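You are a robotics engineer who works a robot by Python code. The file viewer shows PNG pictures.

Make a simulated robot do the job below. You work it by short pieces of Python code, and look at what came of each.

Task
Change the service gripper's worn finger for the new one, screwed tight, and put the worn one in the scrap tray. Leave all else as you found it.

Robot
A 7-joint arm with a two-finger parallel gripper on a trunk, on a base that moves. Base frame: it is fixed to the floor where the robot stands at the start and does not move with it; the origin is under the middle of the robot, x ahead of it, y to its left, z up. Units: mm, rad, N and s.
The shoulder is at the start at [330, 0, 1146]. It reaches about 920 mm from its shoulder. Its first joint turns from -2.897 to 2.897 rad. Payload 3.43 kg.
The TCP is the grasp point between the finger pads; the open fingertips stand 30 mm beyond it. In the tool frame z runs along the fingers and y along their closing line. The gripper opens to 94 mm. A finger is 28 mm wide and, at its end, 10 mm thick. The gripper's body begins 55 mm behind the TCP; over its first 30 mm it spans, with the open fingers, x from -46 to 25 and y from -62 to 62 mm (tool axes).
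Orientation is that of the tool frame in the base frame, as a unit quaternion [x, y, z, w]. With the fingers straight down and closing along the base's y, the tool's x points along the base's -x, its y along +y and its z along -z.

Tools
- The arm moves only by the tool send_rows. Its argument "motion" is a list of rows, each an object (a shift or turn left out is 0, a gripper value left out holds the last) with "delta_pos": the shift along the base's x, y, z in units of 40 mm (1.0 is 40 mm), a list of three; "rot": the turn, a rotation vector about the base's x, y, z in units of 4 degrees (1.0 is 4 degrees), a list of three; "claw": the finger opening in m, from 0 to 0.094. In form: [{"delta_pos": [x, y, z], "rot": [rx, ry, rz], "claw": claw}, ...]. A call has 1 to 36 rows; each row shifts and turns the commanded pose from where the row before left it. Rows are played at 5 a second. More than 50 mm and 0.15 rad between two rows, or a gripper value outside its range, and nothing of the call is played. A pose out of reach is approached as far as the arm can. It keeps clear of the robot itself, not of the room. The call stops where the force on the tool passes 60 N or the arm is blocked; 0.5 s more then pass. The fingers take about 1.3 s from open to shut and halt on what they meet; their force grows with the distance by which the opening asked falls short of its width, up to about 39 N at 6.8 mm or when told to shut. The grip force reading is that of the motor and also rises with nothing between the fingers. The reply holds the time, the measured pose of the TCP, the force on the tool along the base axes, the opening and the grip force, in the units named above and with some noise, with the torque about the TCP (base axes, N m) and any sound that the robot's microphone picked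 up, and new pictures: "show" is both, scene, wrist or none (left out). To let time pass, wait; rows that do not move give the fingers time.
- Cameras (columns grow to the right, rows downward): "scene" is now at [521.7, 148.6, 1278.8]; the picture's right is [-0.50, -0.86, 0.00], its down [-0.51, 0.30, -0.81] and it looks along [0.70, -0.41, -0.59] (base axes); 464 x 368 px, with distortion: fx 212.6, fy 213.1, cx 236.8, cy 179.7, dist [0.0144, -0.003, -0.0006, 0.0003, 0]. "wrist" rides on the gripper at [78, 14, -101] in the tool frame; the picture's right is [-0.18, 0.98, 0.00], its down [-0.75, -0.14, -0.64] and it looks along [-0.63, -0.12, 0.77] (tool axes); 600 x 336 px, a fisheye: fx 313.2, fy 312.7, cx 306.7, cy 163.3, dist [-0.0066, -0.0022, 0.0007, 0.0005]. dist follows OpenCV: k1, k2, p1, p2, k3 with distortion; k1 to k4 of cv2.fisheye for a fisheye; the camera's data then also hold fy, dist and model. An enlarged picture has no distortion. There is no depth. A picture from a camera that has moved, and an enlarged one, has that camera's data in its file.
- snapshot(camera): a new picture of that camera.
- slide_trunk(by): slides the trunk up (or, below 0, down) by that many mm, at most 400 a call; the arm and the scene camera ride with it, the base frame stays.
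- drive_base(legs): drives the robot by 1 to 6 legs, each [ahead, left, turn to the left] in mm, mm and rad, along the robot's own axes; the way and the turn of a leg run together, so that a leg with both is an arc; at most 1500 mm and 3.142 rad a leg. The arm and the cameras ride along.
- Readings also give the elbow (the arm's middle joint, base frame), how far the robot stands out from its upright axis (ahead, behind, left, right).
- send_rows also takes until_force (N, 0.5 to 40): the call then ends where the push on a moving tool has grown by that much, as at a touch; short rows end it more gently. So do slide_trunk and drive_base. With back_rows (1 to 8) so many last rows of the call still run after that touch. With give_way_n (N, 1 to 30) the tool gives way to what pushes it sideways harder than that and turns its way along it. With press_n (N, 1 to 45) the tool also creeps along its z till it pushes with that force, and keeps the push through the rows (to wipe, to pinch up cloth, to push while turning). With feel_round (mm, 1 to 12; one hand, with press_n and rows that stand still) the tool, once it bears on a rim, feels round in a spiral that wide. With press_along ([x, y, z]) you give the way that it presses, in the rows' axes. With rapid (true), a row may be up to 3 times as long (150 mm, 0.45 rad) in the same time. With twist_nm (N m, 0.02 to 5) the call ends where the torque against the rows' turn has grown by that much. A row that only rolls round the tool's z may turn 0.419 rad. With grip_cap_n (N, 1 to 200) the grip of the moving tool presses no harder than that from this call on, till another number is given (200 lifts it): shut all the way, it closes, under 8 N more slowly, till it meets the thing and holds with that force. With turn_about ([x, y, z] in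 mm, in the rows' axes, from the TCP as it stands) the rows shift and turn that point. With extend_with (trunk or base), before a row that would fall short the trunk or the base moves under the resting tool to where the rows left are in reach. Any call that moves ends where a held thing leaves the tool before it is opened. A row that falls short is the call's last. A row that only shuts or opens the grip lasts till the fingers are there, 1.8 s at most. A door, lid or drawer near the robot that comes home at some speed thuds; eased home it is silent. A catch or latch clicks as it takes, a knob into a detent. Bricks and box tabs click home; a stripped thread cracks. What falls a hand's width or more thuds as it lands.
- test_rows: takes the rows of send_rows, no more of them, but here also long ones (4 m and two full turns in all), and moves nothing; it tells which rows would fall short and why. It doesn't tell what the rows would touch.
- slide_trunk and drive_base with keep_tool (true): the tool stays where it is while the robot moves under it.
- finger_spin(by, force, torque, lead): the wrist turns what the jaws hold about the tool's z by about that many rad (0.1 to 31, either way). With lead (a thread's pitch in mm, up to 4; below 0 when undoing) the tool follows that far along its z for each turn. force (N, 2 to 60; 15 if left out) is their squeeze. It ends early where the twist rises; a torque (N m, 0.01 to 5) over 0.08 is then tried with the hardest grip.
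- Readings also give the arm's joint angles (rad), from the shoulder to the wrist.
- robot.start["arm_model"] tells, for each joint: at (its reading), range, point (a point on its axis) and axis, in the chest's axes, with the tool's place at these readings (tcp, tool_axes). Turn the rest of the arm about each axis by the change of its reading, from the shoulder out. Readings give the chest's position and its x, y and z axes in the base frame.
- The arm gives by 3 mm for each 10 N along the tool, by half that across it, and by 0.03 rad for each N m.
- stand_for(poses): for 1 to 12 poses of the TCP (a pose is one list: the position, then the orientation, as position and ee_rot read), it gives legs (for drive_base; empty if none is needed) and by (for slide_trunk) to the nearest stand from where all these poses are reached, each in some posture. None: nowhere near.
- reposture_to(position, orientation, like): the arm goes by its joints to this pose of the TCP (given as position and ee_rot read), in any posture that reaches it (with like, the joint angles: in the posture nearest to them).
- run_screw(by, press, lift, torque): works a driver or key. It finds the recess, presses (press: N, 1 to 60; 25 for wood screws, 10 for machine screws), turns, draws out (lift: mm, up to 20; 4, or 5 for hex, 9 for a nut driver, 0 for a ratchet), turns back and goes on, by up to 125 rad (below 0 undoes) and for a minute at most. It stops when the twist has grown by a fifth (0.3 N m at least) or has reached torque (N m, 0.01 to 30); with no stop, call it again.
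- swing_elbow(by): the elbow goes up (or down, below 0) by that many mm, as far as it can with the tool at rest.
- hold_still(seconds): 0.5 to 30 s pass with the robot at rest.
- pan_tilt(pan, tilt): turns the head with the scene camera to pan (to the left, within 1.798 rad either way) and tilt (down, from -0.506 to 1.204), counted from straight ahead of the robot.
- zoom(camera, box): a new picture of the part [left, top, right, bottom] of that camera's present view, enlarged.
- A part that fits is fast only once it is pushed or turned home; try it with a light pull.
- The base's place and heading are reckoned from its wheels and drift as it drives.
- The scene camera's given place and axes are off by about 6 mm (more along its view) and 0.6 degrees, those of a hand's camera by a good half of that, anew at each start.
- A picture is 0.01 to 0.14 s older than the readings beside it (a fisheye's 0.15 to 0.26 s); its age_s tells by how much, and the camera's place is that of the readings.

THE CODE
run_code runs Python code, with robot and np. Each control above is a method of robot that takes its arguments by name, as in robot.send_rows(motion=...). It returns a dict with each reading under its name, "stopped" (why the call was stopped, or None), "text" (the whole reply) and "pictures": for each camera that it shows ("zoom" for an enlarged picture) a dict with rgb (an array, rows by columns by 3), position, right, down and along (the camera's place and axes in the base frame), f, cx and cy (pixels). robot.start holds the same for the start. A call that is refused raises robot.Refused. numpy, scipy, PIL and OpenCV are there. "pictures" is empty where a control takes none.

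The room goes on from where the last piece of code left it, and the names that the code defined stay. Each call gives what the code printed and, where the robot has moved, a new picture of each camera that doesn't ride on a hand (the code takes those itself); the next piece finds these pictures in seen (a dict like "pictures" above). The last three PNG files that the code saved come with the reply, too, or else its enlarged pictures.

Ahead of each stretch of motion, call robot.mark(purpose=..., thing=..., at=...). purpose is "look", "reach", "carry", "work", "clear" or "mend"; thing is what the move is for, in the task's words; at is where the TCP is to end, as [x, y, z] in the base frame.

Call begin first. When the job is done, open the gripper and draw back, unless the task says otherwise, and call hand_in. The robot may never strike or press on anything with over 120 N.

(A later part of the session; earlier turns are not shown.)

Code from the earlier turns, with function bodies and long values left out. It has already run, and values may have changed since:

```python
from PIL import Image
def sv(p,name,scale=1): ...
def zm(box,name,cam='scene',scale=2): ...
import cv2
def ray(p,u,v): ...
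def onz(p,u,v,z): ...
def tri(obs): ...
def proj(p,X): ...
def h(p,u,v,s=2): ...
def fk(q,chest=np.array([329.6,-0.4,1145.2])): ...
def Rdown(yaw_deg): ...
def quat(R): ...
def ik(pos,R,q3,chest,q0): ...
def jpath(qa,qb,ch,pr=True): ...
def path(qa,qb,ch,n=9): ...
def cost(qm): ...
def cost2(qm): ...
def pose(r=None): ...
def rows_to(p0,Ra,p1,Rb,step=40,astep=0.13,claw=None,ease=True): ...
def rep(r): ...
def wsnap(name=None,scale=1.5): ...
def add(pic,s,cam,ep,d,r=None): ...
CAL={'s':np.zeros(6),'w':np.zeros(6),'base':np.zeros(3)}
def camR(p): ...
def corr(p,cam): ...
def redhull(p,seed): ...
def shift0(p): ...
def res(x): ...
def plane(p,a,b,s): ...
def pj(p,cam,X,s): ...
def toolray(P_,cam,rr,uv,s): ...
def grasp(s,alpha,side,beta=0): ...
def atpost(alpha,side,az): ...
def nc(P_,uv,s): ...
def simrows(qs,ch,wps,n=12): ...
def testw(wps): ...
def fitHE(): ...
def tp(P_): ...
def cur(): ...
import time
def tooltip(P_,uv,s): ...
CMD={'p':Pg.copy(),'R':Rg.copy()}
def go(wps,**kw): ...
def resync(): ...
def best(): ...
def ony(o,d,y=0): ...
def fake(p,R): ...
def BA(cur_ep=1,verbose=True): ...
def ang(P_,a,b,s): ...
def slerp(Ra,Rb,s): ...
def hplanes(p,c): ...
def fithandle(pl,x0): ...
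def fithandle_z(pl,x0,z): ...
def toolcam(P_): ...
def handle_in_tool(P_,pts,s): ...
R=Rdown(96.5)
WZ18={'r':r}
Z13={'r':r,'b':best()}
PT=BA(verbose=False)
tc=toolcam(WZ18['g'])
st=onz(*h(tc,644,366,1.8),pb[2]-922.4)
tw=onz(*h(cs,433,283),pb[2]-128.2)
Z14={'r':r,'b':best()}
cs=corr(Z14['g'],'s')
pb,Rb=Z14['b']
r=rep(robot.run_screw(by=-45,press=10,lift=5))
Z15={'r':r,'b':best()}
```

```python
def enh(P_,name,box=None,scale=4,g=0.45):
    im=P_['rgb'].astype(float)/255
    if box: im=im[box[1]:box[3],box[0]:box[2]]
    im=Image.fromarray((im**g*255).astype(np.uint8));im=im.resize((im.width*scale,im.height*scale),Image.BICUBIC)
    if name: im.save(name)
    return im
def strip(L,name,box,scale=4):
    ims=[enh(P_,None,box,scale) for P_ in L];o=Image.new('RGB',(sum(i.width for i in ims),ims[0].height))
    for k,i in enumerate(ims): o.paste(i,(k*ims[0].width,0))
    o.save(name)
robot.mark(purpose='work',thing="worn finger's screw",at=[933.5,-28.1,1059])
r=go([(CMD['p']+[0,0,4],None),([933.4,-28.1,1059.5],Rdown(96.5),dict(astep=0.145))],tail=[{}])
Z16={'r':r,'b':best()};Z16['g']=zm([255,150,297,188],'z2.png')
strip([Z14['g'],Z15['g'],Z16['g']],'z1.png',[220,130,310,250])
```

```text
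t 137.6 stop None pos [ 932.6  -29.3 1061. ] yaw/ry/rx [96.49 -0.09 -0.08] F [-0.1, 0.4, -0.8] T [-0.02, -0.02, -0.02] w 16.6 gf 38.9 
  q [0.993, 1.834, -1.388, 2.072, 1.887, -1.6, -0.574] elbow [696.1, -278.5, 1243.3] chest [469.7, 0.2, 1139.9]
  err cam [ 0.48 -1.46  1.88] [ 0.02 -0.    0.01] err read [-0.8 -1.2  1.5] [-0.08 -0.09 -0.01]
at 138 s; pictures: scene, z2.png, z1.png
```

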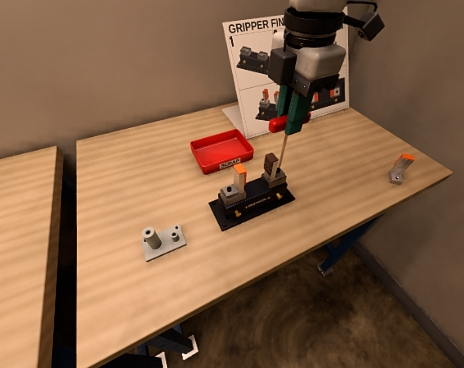

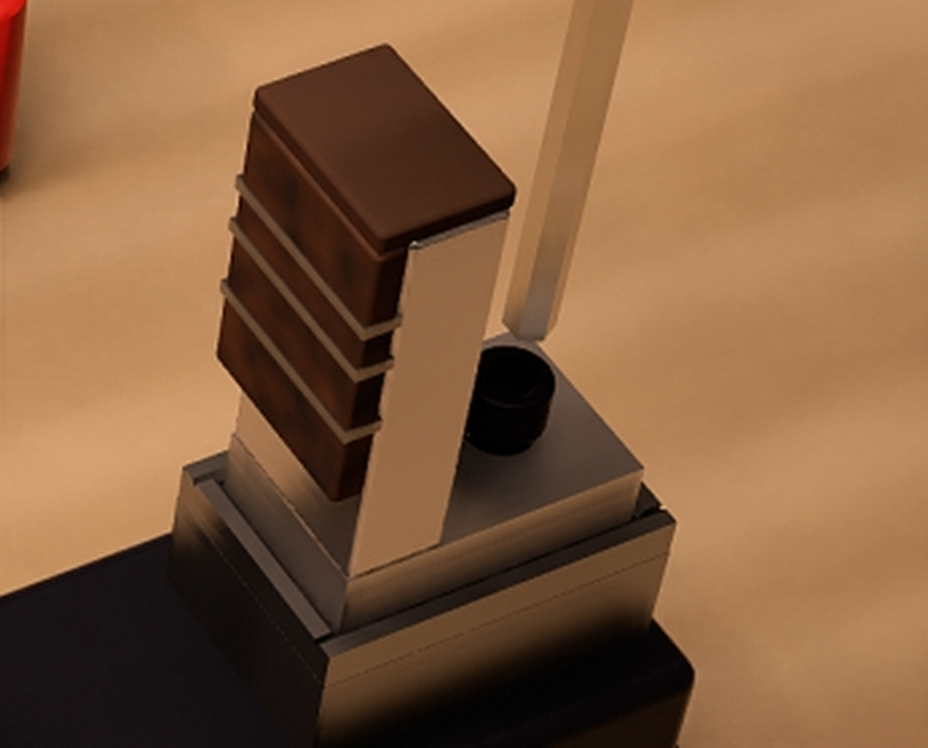

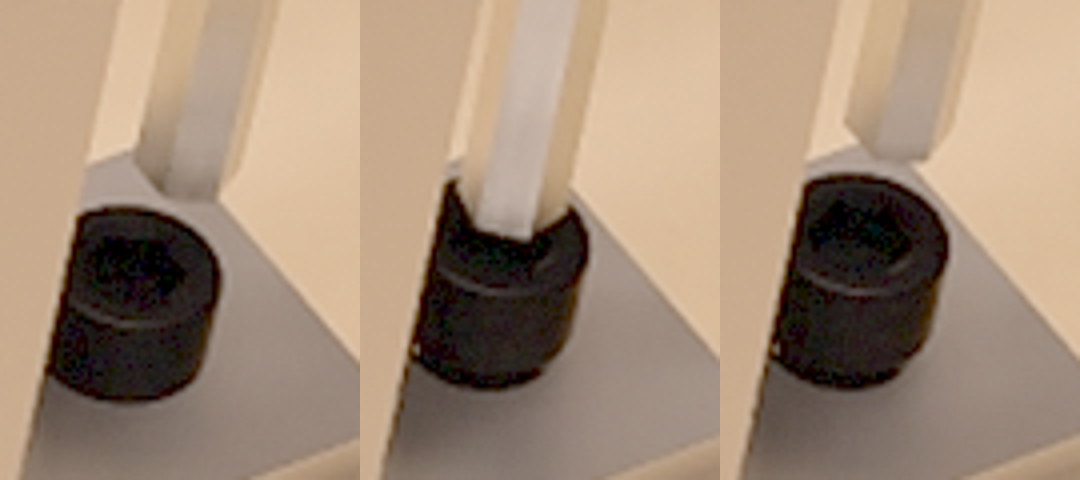

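```python
r=rep(robot.run_screw(by=-45,press=10,lift=5));print(r['text'].split('head pan')[1]);resync();time.sleep(0.4)
Z17={'r':r,'b':best()};Z17['g']=zm([255,150,297,188],'z2.png')
strip([Z14['g'],Z16['g'],Z17['g']],'z1.png',[220,130,310,250])
```

```text
t 200.2 stop the bit has found no recess pos [ 932.6  -30.2 1053.9] yaw/ry/rx [37.56 -0.18  0.18] F [0.3, 0.0, 1.0] T [-0.04, -0.08, -0.01] w 16.6 gf 38.8 
  q [0.974, 1.665, -1.292, 2.082, 1.791, -1.759, 0.49] elbow [708.6, -284.9, 1189.7] chest [470.8, 0.6, 1140.9]
, tilt: [-0.349, 0.85]
turned: 0.0
stopped: the bit has found no recess
at 200 s; pictures: scene, z2.png, z1.png
```

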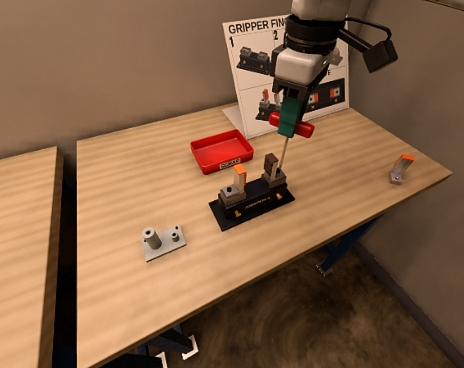

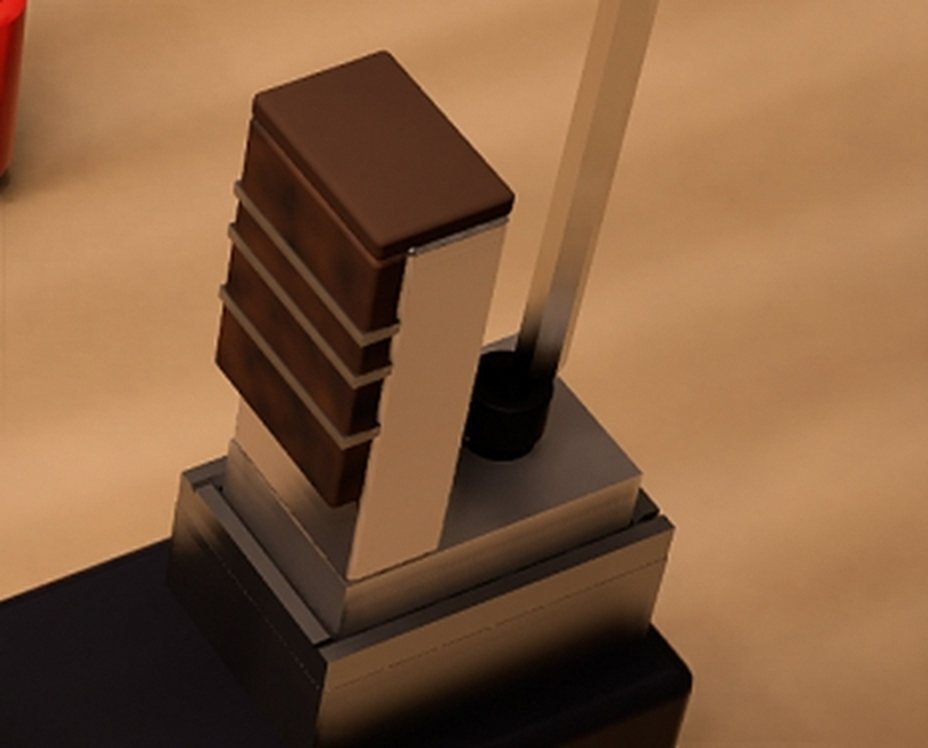

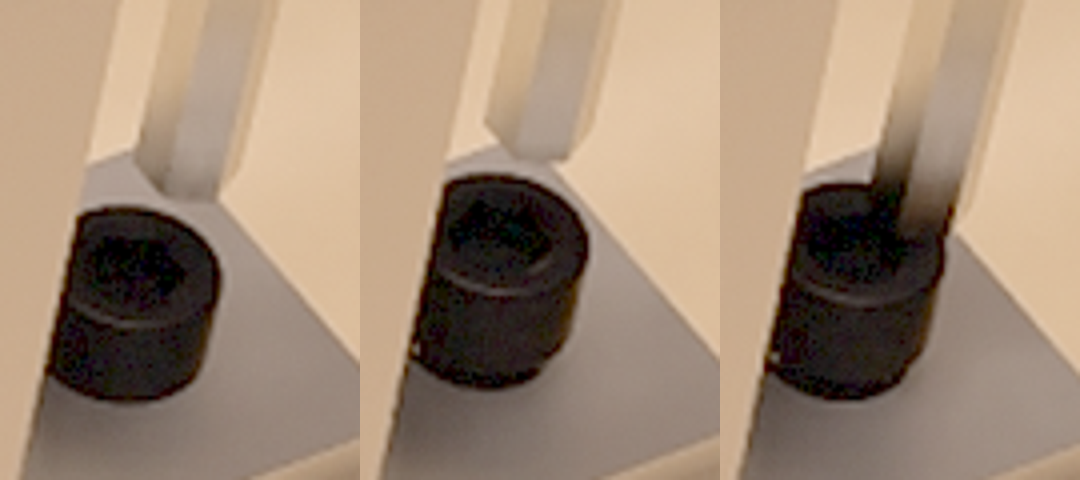

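```python
cs=corr(Z17['g'],'s');tw=onz(*h(cs,541,362),925);sw=onz(*h(cs,509,386),925);pb,Rb=Z17['b']
print(tw,sw,tw-sw,pb,Rb.T@(tw-pb))
for Z,uv in [(Z14,(532,340)),(Z15,(517,357)),(Z16,(527,320)),(Z17,(541,362))]:
    pb,Rb=Z['b'];cs=corr(Z['g'],'s');tw=onz(*h(cs,*uv),pb[2]-128.6);print(pb,tw,tw-pb,Rb.T@(tw-pb),Rb[:,2]*128)
WZ19={'r':r};WZ19['k']=zm([225,20,385,210],'z1.png','wrist',1.8)
```

```text
[934.46 -33.22 925.  ] [932.36 -28.23 925.  ] [ 2.1  -4.99  0.  ] [ 932.7   -31.35 1053.68] [  0.46  -2.61 128.68]
[ 933.76  -30.72 1055.67] [935.61 -32.18 927.07] [   1.85   -1.45 -128.6 ] [  1.74  -1.64 128.6 ] [   0.01    0.08 -128.  ]
[ 933.36  -27.07 1056.08] [933.34 -29.08 927.48] [  -0.01   -2.01 -128.6 ] [  0.4    1.24 128.61] [  -0.83   -1.   -127.99]
[ 933.24  -29.43 1061.19] [933.7  -29.56 932.59] [   0.46   -0.13 -128.6 ] [  0.11  -0.35 128.6 ] [   0.1    -0.06 -128.  ]
[ 932.7   -31.35 1053.68] [934.4  -33.17 925.08] [   1.7    -1.82 -128.6 ] [  0.48  -2.53 128.6 ] [   0.53    0.48 -128.  ]
at 200 s; pictures: z1.png
```

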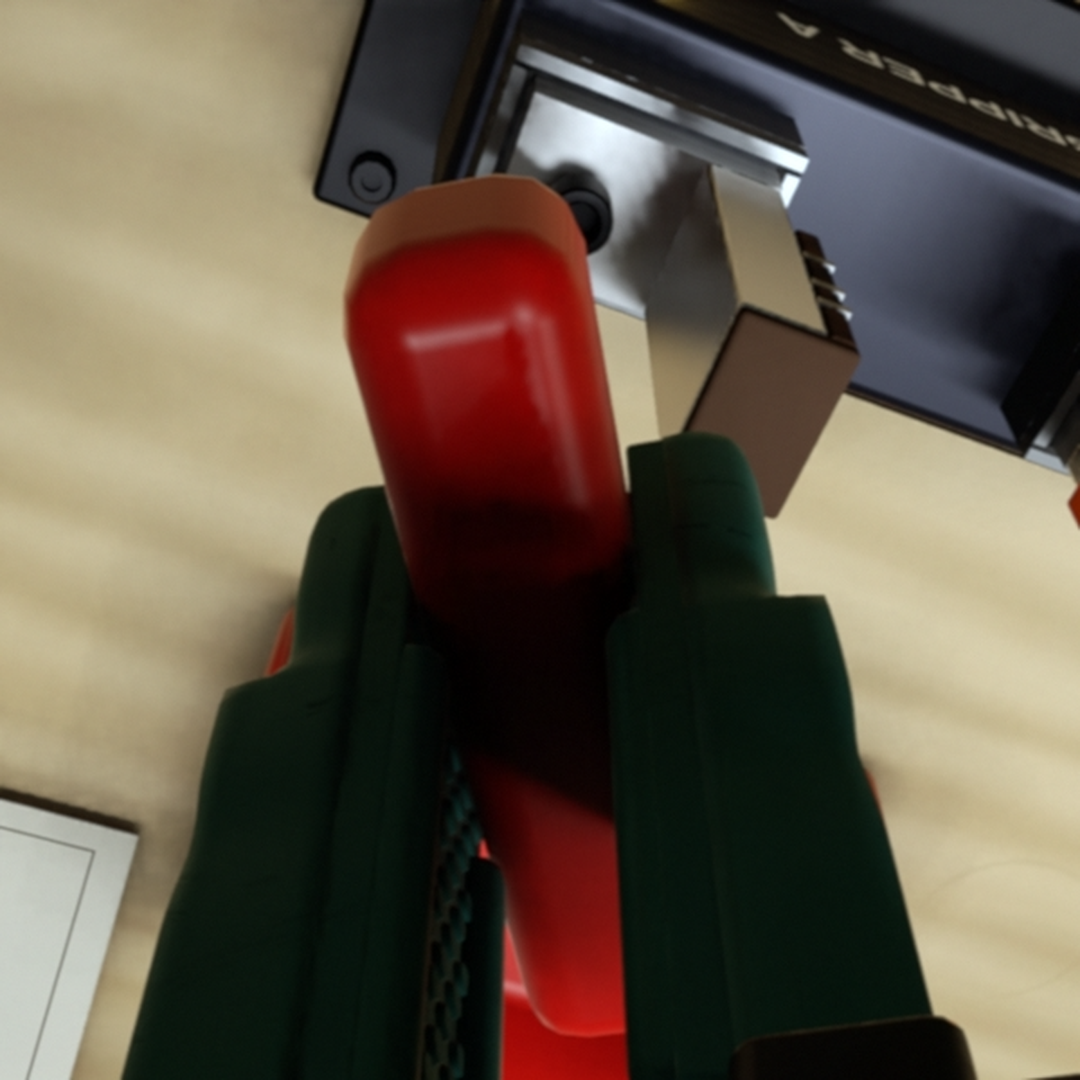

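```python
tc=toolcam(WZ19['k']);st=onz(*h(tc,578,218,1.8),128.6);print(st,Z17['b'][1]@st)
robot.mark(purpose='mend',thing="worn finger's screw",at=(CMD['p']+[-2.1,5,4]).tolist())
r=go([(CMD['p']+[0,0,4],None),(CMD['p']+[-2.1,4.8,4],None)],tail=[{}])
Z18={'r':r,'b':best()};Z18['g']=zm([255,150,297,188],'z2.png')
WZ20={'r':r};WZ20['k']=zm([270,25,350,95],'z1.png','wrist',1.5)
tc=toolcam(WZ20['k']);print((proj(tc,[[0,0,128.6],[0,0,132.6],[1,0,132.6],[0,1,132.6]])+0.5)*1.5-0.5)
```

```text
[ -0.44   3.94 128.6 ] [  -1.52    3.87 -128.59]
t 201.0 stop None pos [ 931.2  -26.2 1058. ] yaw/ry/rx [37.56 -0.03  0.25] F [0.2, 0.2, -0.8] T [0.01, -0.02, -0.03] w 16.6 gf 38.9 
  q [0.979, 1.73, -1.325, 2.086, 1.833, -1.698, 0.489] elbow [705.2, -282.6, 1209.7] chest [471.7, -0.1, 1141.8]
  err cam [ 0.46 -2.32 -1.32] [-0.02  0.16 -0.02] err read [0.6  0.35 0.32] [ 0.04  0.2  -0.04]
[[412.01 376.23]
 [411.92 356.33]
 [409.33 342.41]
 [425.67 353.71]]
at 201 s; pictures: scene, z2.png, z1.png
```

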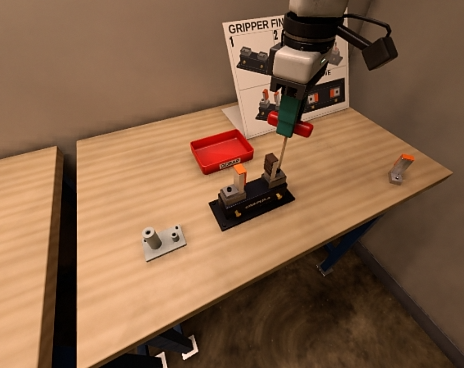

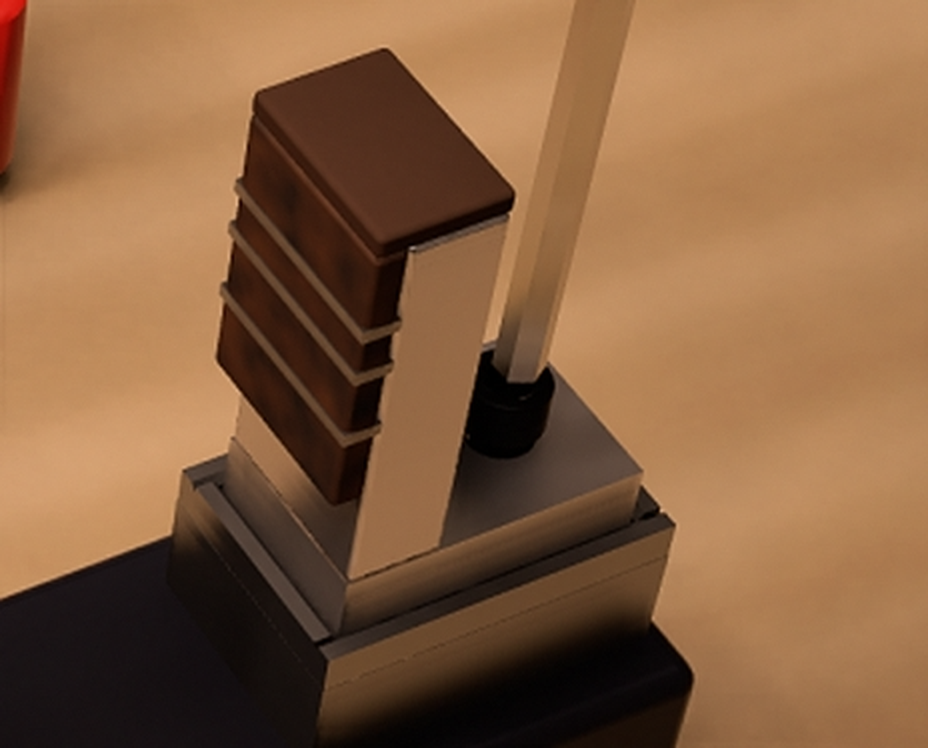

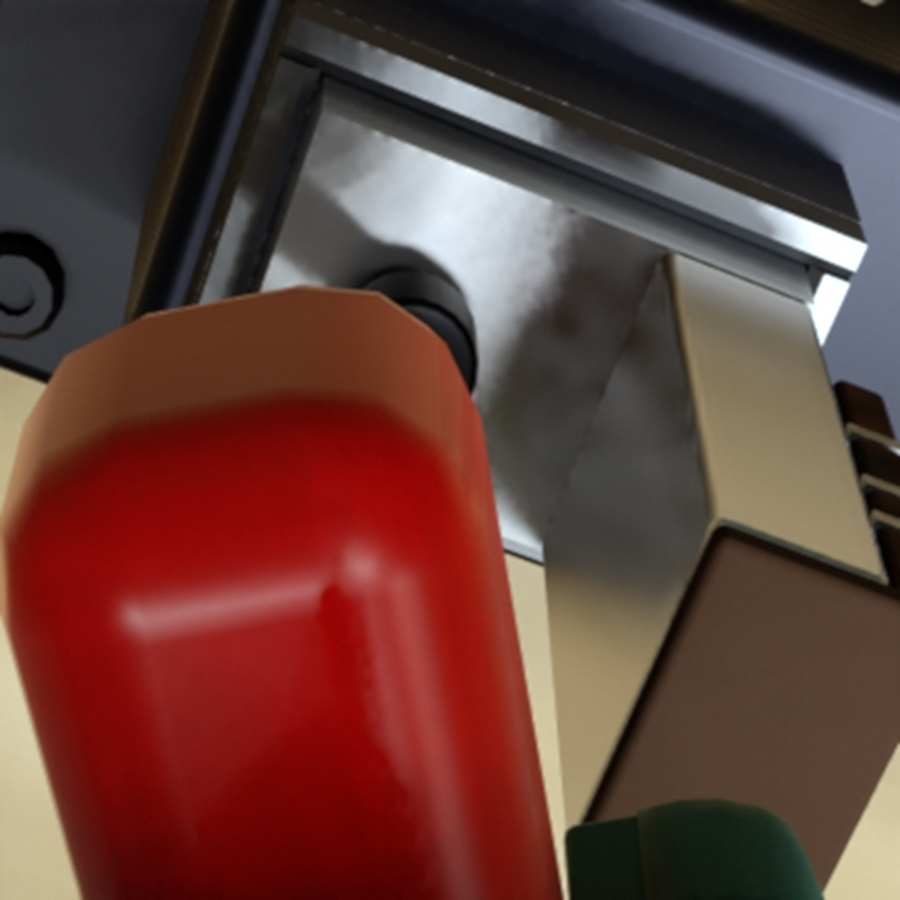

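```python
AIM=(CMD['p'].copy(),CMD['R'].copy())
robot.mark(purpose='work',thing="worn finger's screw",at=CMD['p'].tolist())
r=rep(robot.run_screw(by=-45,press=10,lift=5));print(r['text'].split('head pan')[1]);resync();time.sleep(0.4)
Z19={'r':r,'b':best()};Z19['g']=zm([255,150,297,188],'z2.png')
strip([Z14['g'],Z16['g'],Z19['g']],'z0.png',[220,130,310,250])
WZ21={'r':r};WZ21['k']=zm([270,25,350,95],'z1.png','wrist',1.5)
```

```text
t 250.2 stop None pos [ 931.5  -25.6 1059. ] yaw/ry/rx [-156.57    0.2    -0.16] F [0.3, -1.1, 0.1] T [0.02, 0.01, -0.01] w 16.6 gf 38.9 
  q [0.887, 1.459, -1.121, 2.082, 1.7, -2.019, -2.347] elbow [733.7, -265.0, 1115.4] chest [469.7, 0.4, 1142.6]
, tilt: [-0.349, 0.85]
turned: -7.522
at 250 s; pictures: scene, z2.png, z0.png, z1.png
```

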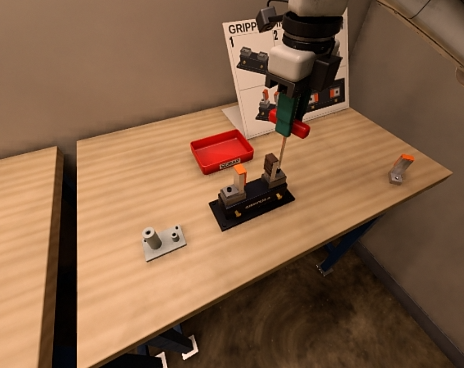

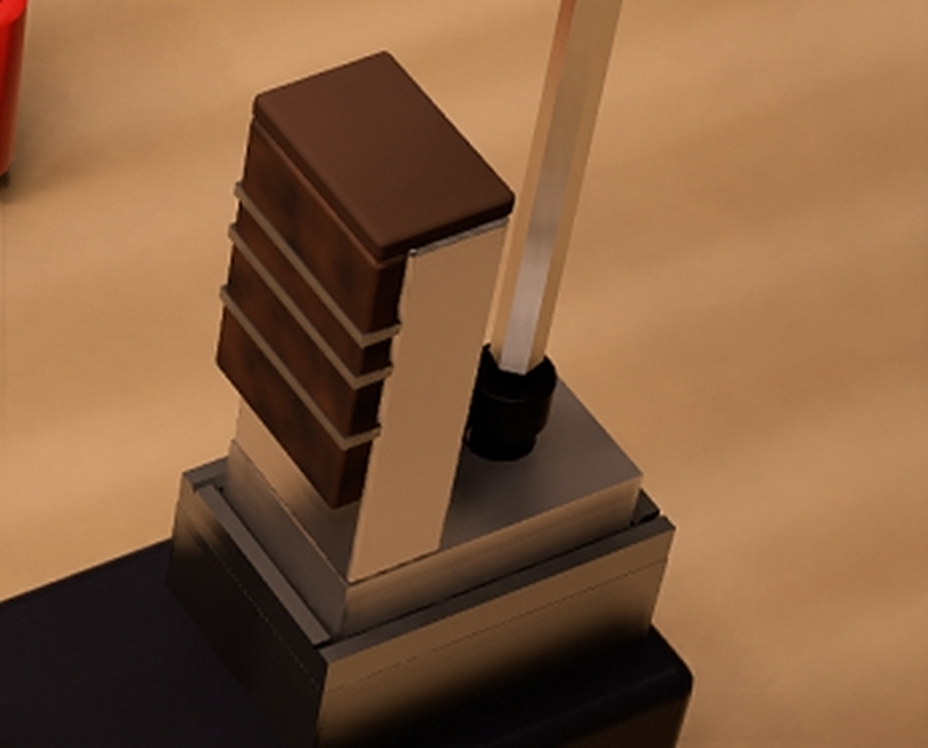

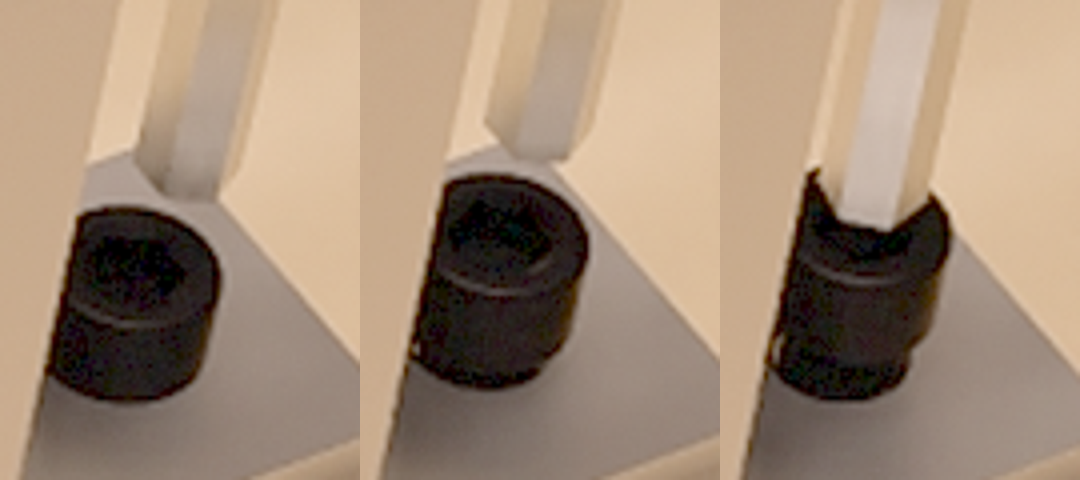

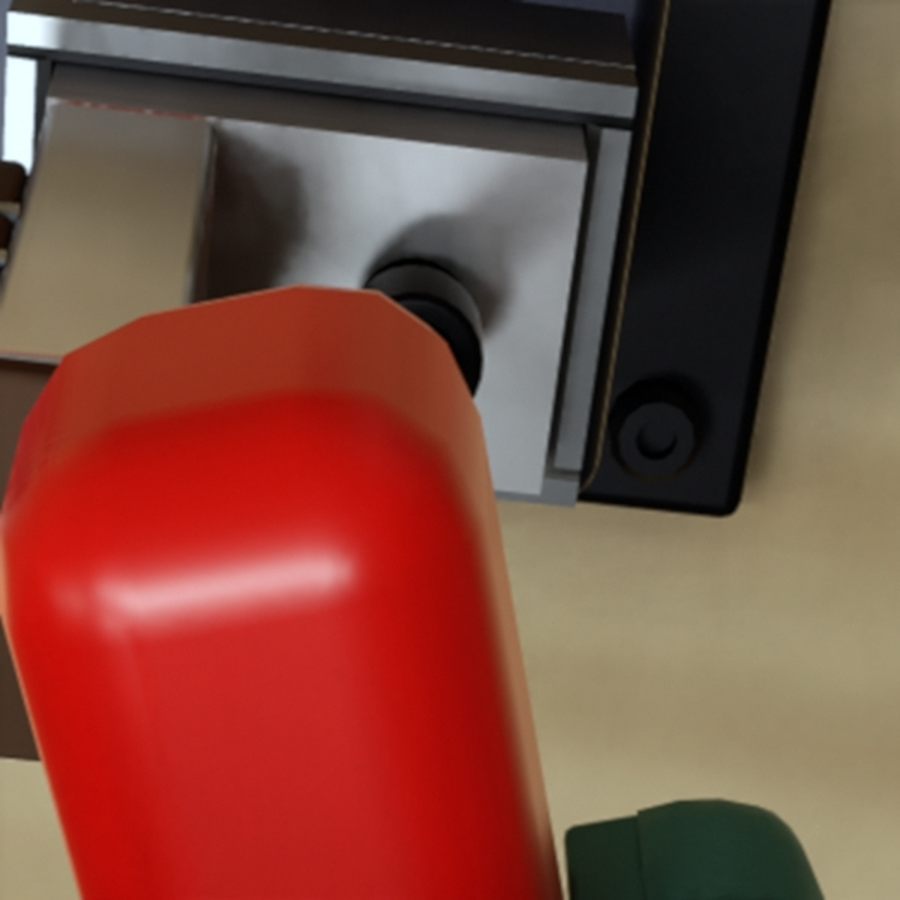

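```python
r=rep(robot.run_screw(by=-16,press=10,lift=5));print(r['text'].split('head pan')[1]);resync();time.sleep(0.4)
Z20={'r':r,'b':best()};Z20['g']=zm([255,150,297,188],'z2.png')
strip([Z14['g'],Z19['g'],Z20['g']],'z0.png',[220,130,310,250])
WZ22={'r':r};WZ22['k']=zm([270,25,350,95],'z1.png','wrist',1.5)
```

```text
t 277.8 stop the grip bears no more twist pos [ 934.6  -27.6 1051.9] yaw/ry/rx [-31.43  -0.11  -0.03] F [1.0, 1.7, -1.2] T [-0.02, 0.01, -0.64] w 17.5 gf 38.8 
  q [0.993, 1.829, -1.407, 2.077, 1.873, -1.583, 1.66] elbow [698.0, -275.7, 1239.9] chest [470.7, 0.5, 1140.0]
, tilt: [-0.349, 0.85]
turned: -8.587
stopped: the grip bears no more twist
at 278 s; pictures: scene, z2.png, z0.png, z1.png
```

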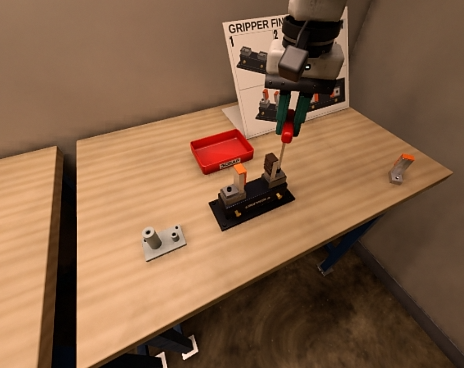

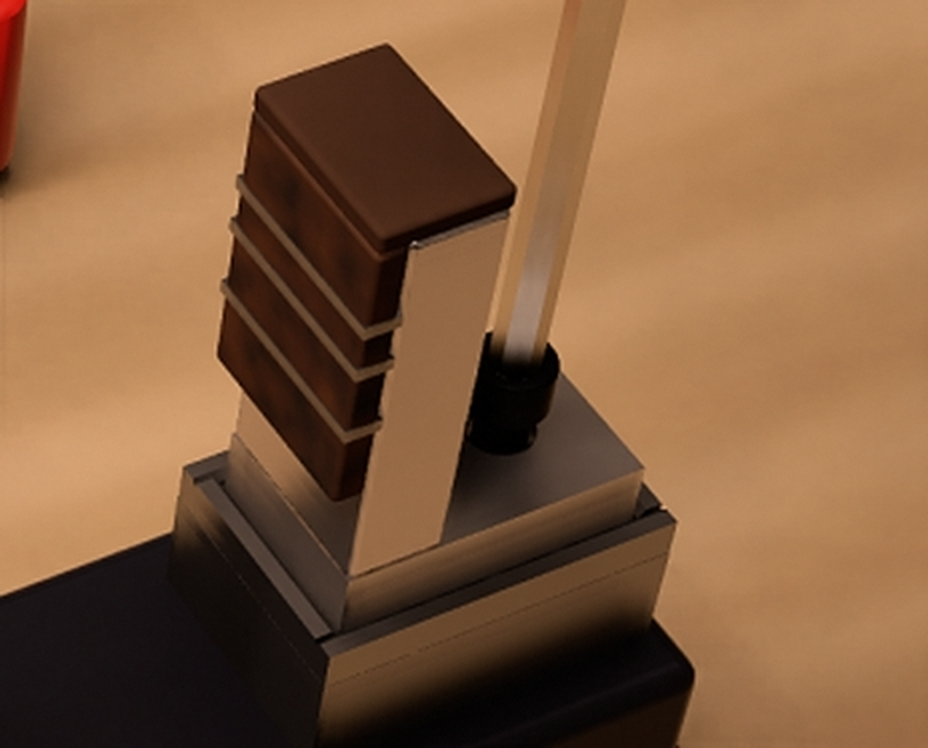

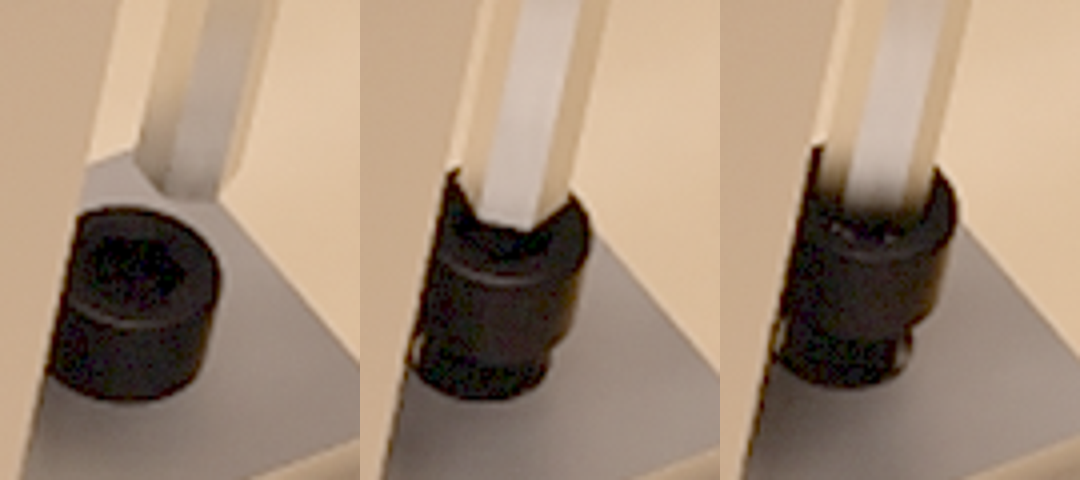

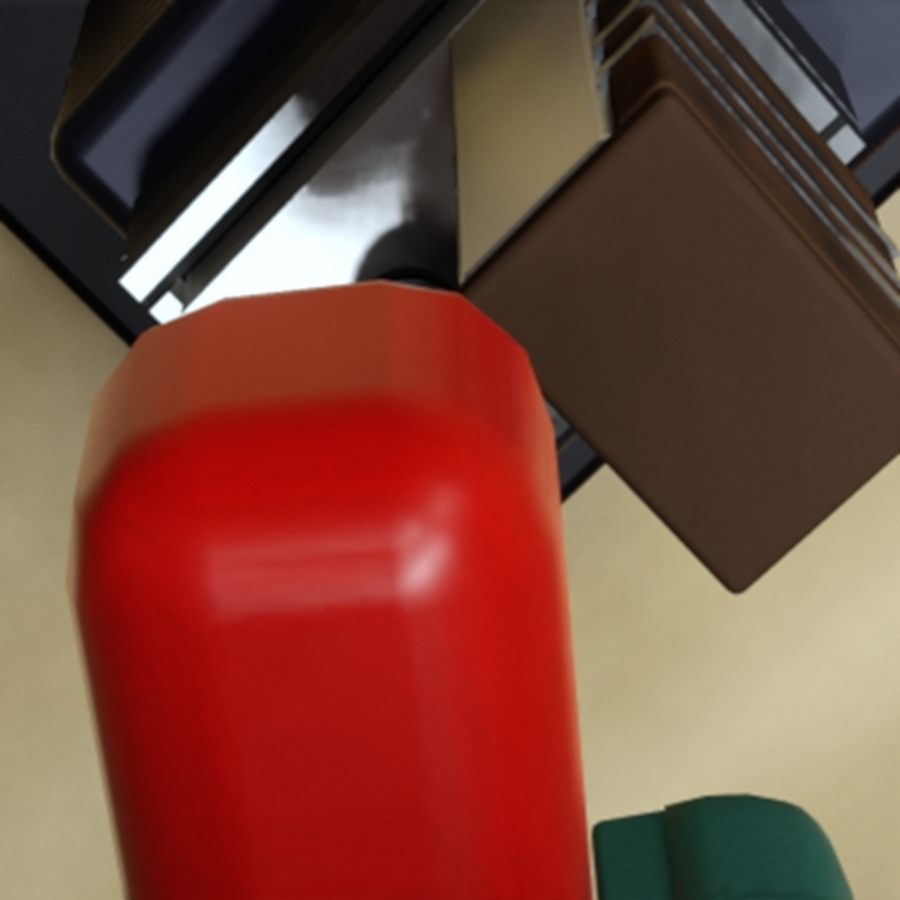

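```python
robot.mark(purpose='work',thing="worn finger's screw",at=(CMD['p']+[0,0,2.5]).tolist())
r=go([(CMD['p']+[0,0,2.0],None,dict(step=0.6))],until_force=6,tail=[{},{},{}])
Z21={'r':r,'b':best()};Z21['g']=zm([255,150,297,188],'z2.png')
strip([Z19['g'],Z20['g'],Z21['g']],'z0.png',[220,130,310,250])
WZ23={'r':r};WZ23['k']=zm([270,25,350,95],'z1.png','wrist',1.5)
```

```text
t 279.6 stop None pos [ 933.1  -27.6 1055.1] yaw/ry/rx [-30.02  -0.36   0.02] F [-0.6, 0.6, -1.2] T [0.01, 0.03, -0.01] w 16.8 gf 39.0 
  q [0.995, 1.84, -1.408, 2.079, 1.878, -1.576, 1.632] elbow [695.9, -276.6, 1246.1] chest [470.6, 0.5, 1140.1]
mean force: [0.27, -0.09, -0.48]
  err cam [-1.54  0.5   0.3 ] [-0.06 -0.15  1.48] err read [-1.52 -0.18  1.08] [ 0.03 -0.21  1.45]
at 280 s; pictures: scene, z2.png, z0.png, z1.png
```

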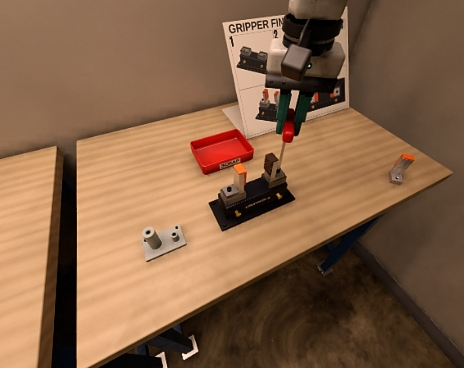

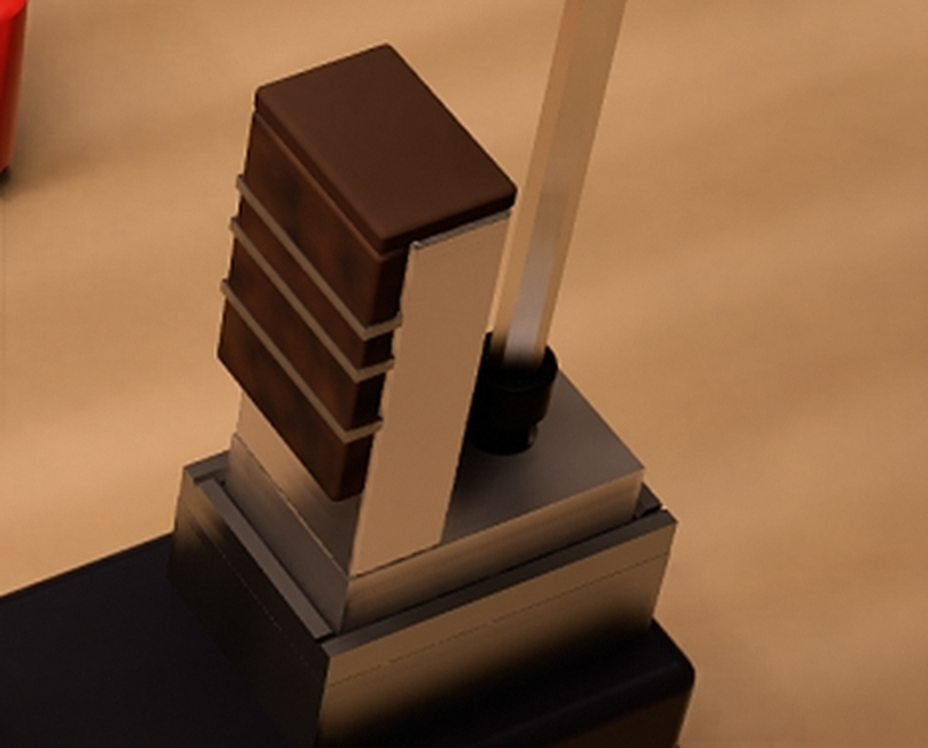

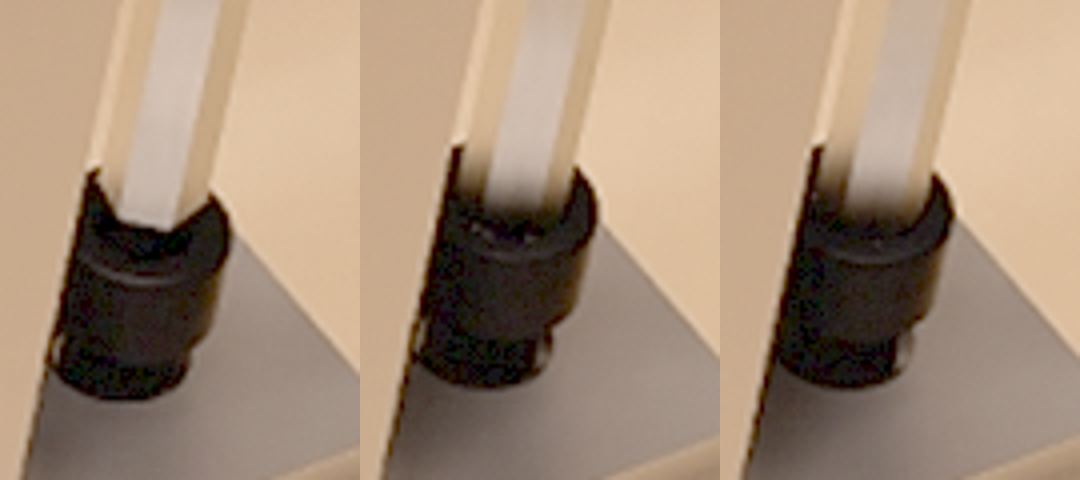

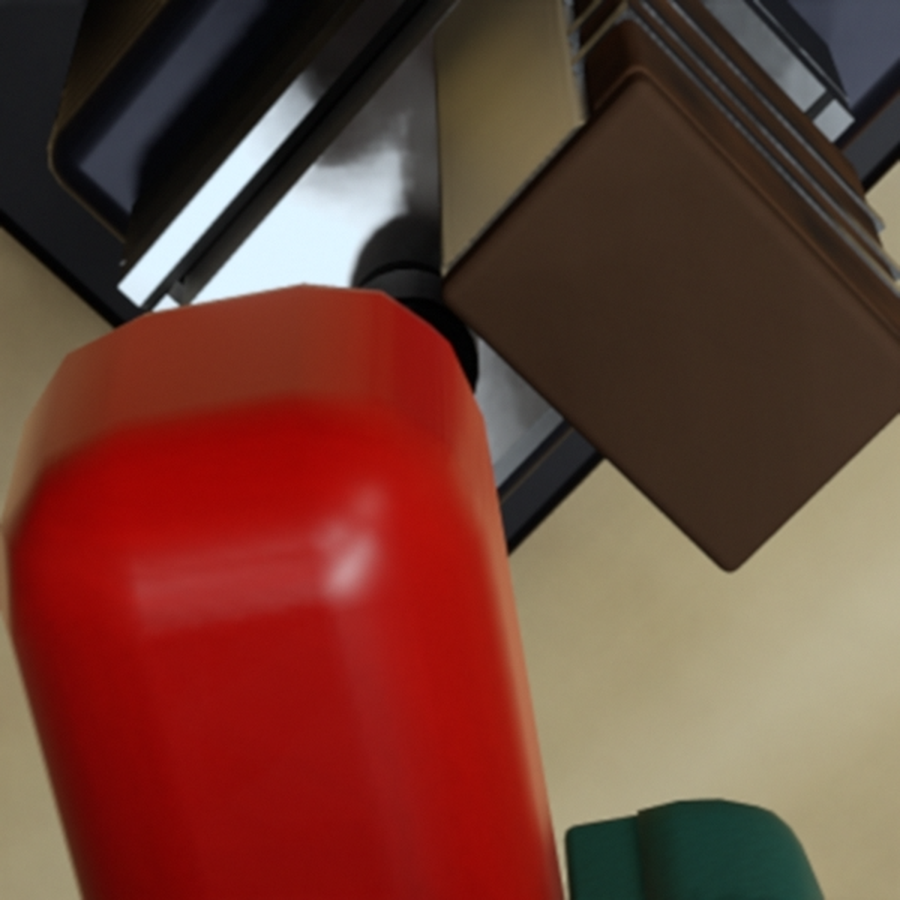

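```python
resync()
r=go([(CMD['p']+[-1,0.6,-0.5],Rdown(96.5),dict(astep=0.14))],twist_nm=0.25,tail=[{}])
Z22={'r':r,'b':best()};Z22['g']=zm([255,150,297,188],'z2.png')
def reg(a,b,box):
    A=cv2.cvtColor(a['rgb'],cv2.COLOR_RGB2GRAY).astype(np.float32);B=cv2.cvtColor(b['rgb'],cv2.COLOR_RGB2GRAY).astype(np.float32)
    A=cv2.resize(A,None,fx=4,fy=4,interpolation=cv2.INTER_CUBIC);B=cv2.resize(B,None,fx=4,fy=4,interpolation=cv2.INTER_CUBIC)
    x0,y0,x1,y1=[4*v for v in box];m=cv2.matchTemplate(B[y0-80:y1+80,x0-80:x1+80],A[y0:y1,x0:x1],cv2.TM_CCOEFF_NORMED)
    _,_,_,l=cv2.minMaxLoc(m);return (np.array(l)-80)/4
def aligned(ref,P_,box=[100,215,170,330]):
    s=reg(ref,P_,box);q_=dict(P_);q_['rgb']=cv2.warpAffine(P_['rgb'],np.float32([[1,0,-s[0]],[0,1,-s[1]]]),P_['rgb'].shape[1::-1],flags=cv2.INTER_CUBIC);return q_
strip([aligned(Z14['g'],Z['g']) for Z in [Z14,Z20,Z21,Z22]],'z0.png',[225,140,295,245])
```

```text
t 283.4 stop None pos [ 933.   -27.3 1055. ] yaw/ry/rx [96.65  0.19  0.48] F [0.9, 3.4, -0.8] T [0.36, -0.06, 0.01] w 16.8 gf 39.0 
  q [0.976, 1.716, -1.323, 2.079, 1.824, -1.707, -0.546] elbow [705.0, -281.8, 1208.4] chest [470.7, 0.6, 1140.2]
  err cam [-0.08 -2.76 -0.69] [0.43 0.13 0.18] err read [ 0.91 -0.64  0.79] [0.48 0.19 0.15]
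at 283 s; pictures: scene, z2.png, z0.png
```

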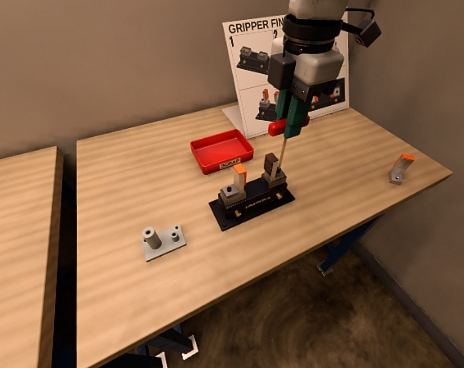

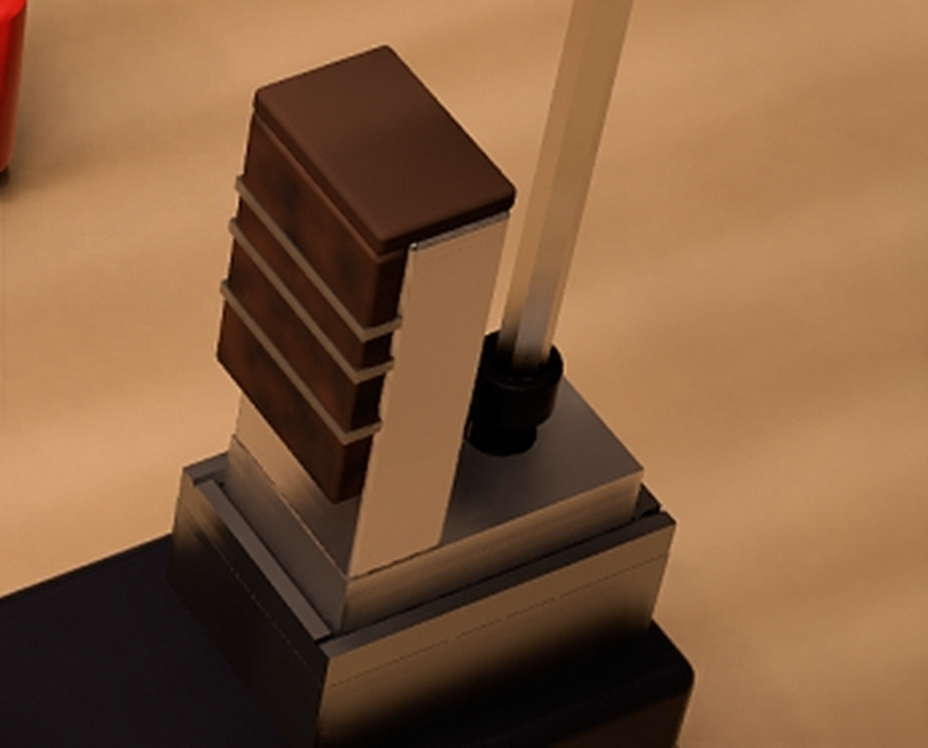

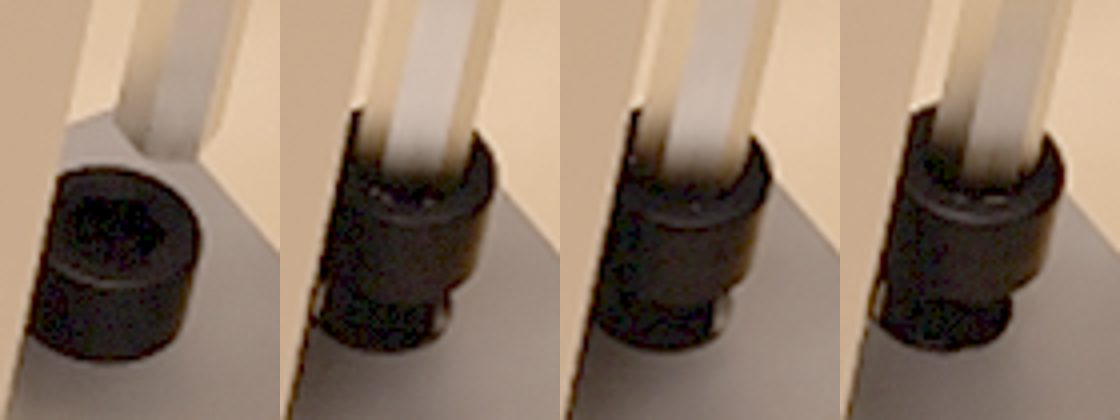

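```python
R=Rdown(96.5)
robot.mark(purpose='carry',thing='hex key',at=[891.3,252.8,977])
p0=CMD['p']+[0.3,2,0]
r=go([(p0+[0,0,1],R),(p0+[0,0,8],R,dict(step=4,ease=False)),([p0[0],p0[1],1118],R,dict(step=18)),([909,110,1120],R,dict(step=30,ease=False)),([891.3,252.8,1060],R,dict(step=28))],tail=[{}])
WZ24={'r':r,'b':best()};WZ24['k']=zm([250,0,350,95],'z1.png','wrist',1.5)
Z23={'r':r,'b':best()};Z23['st']=zm([115,185,195,265],'z2.png')
Z23['g']=zm([255,150,297,188],'z0.png')
```

```text
t 287.9 stop None pos [ 890.6  250.7 1058.7] yaw/ry/rx [96.32  0.16 -0.01] F [-0.4, -0.4, -1.4] T [-0.01, 0.0, 0.03] w 16.8 gf 39.3 
  q [0.347, 1.852, -1.431, 1.974, 1.887, -1.585, -0.031] elbow [817.7, -86.7, 1248.5] chest [470.7, 0.5, 1140.1]
  err cam [ 0.63 -4.1   0.42] [ 0.07  0.21 -0.16] err read [-0.7 -2.1 -1.3] [-0.01  0.16 -0.18]
at 288 s; pictures: scene, z1.png, z2.png, z0.png
```

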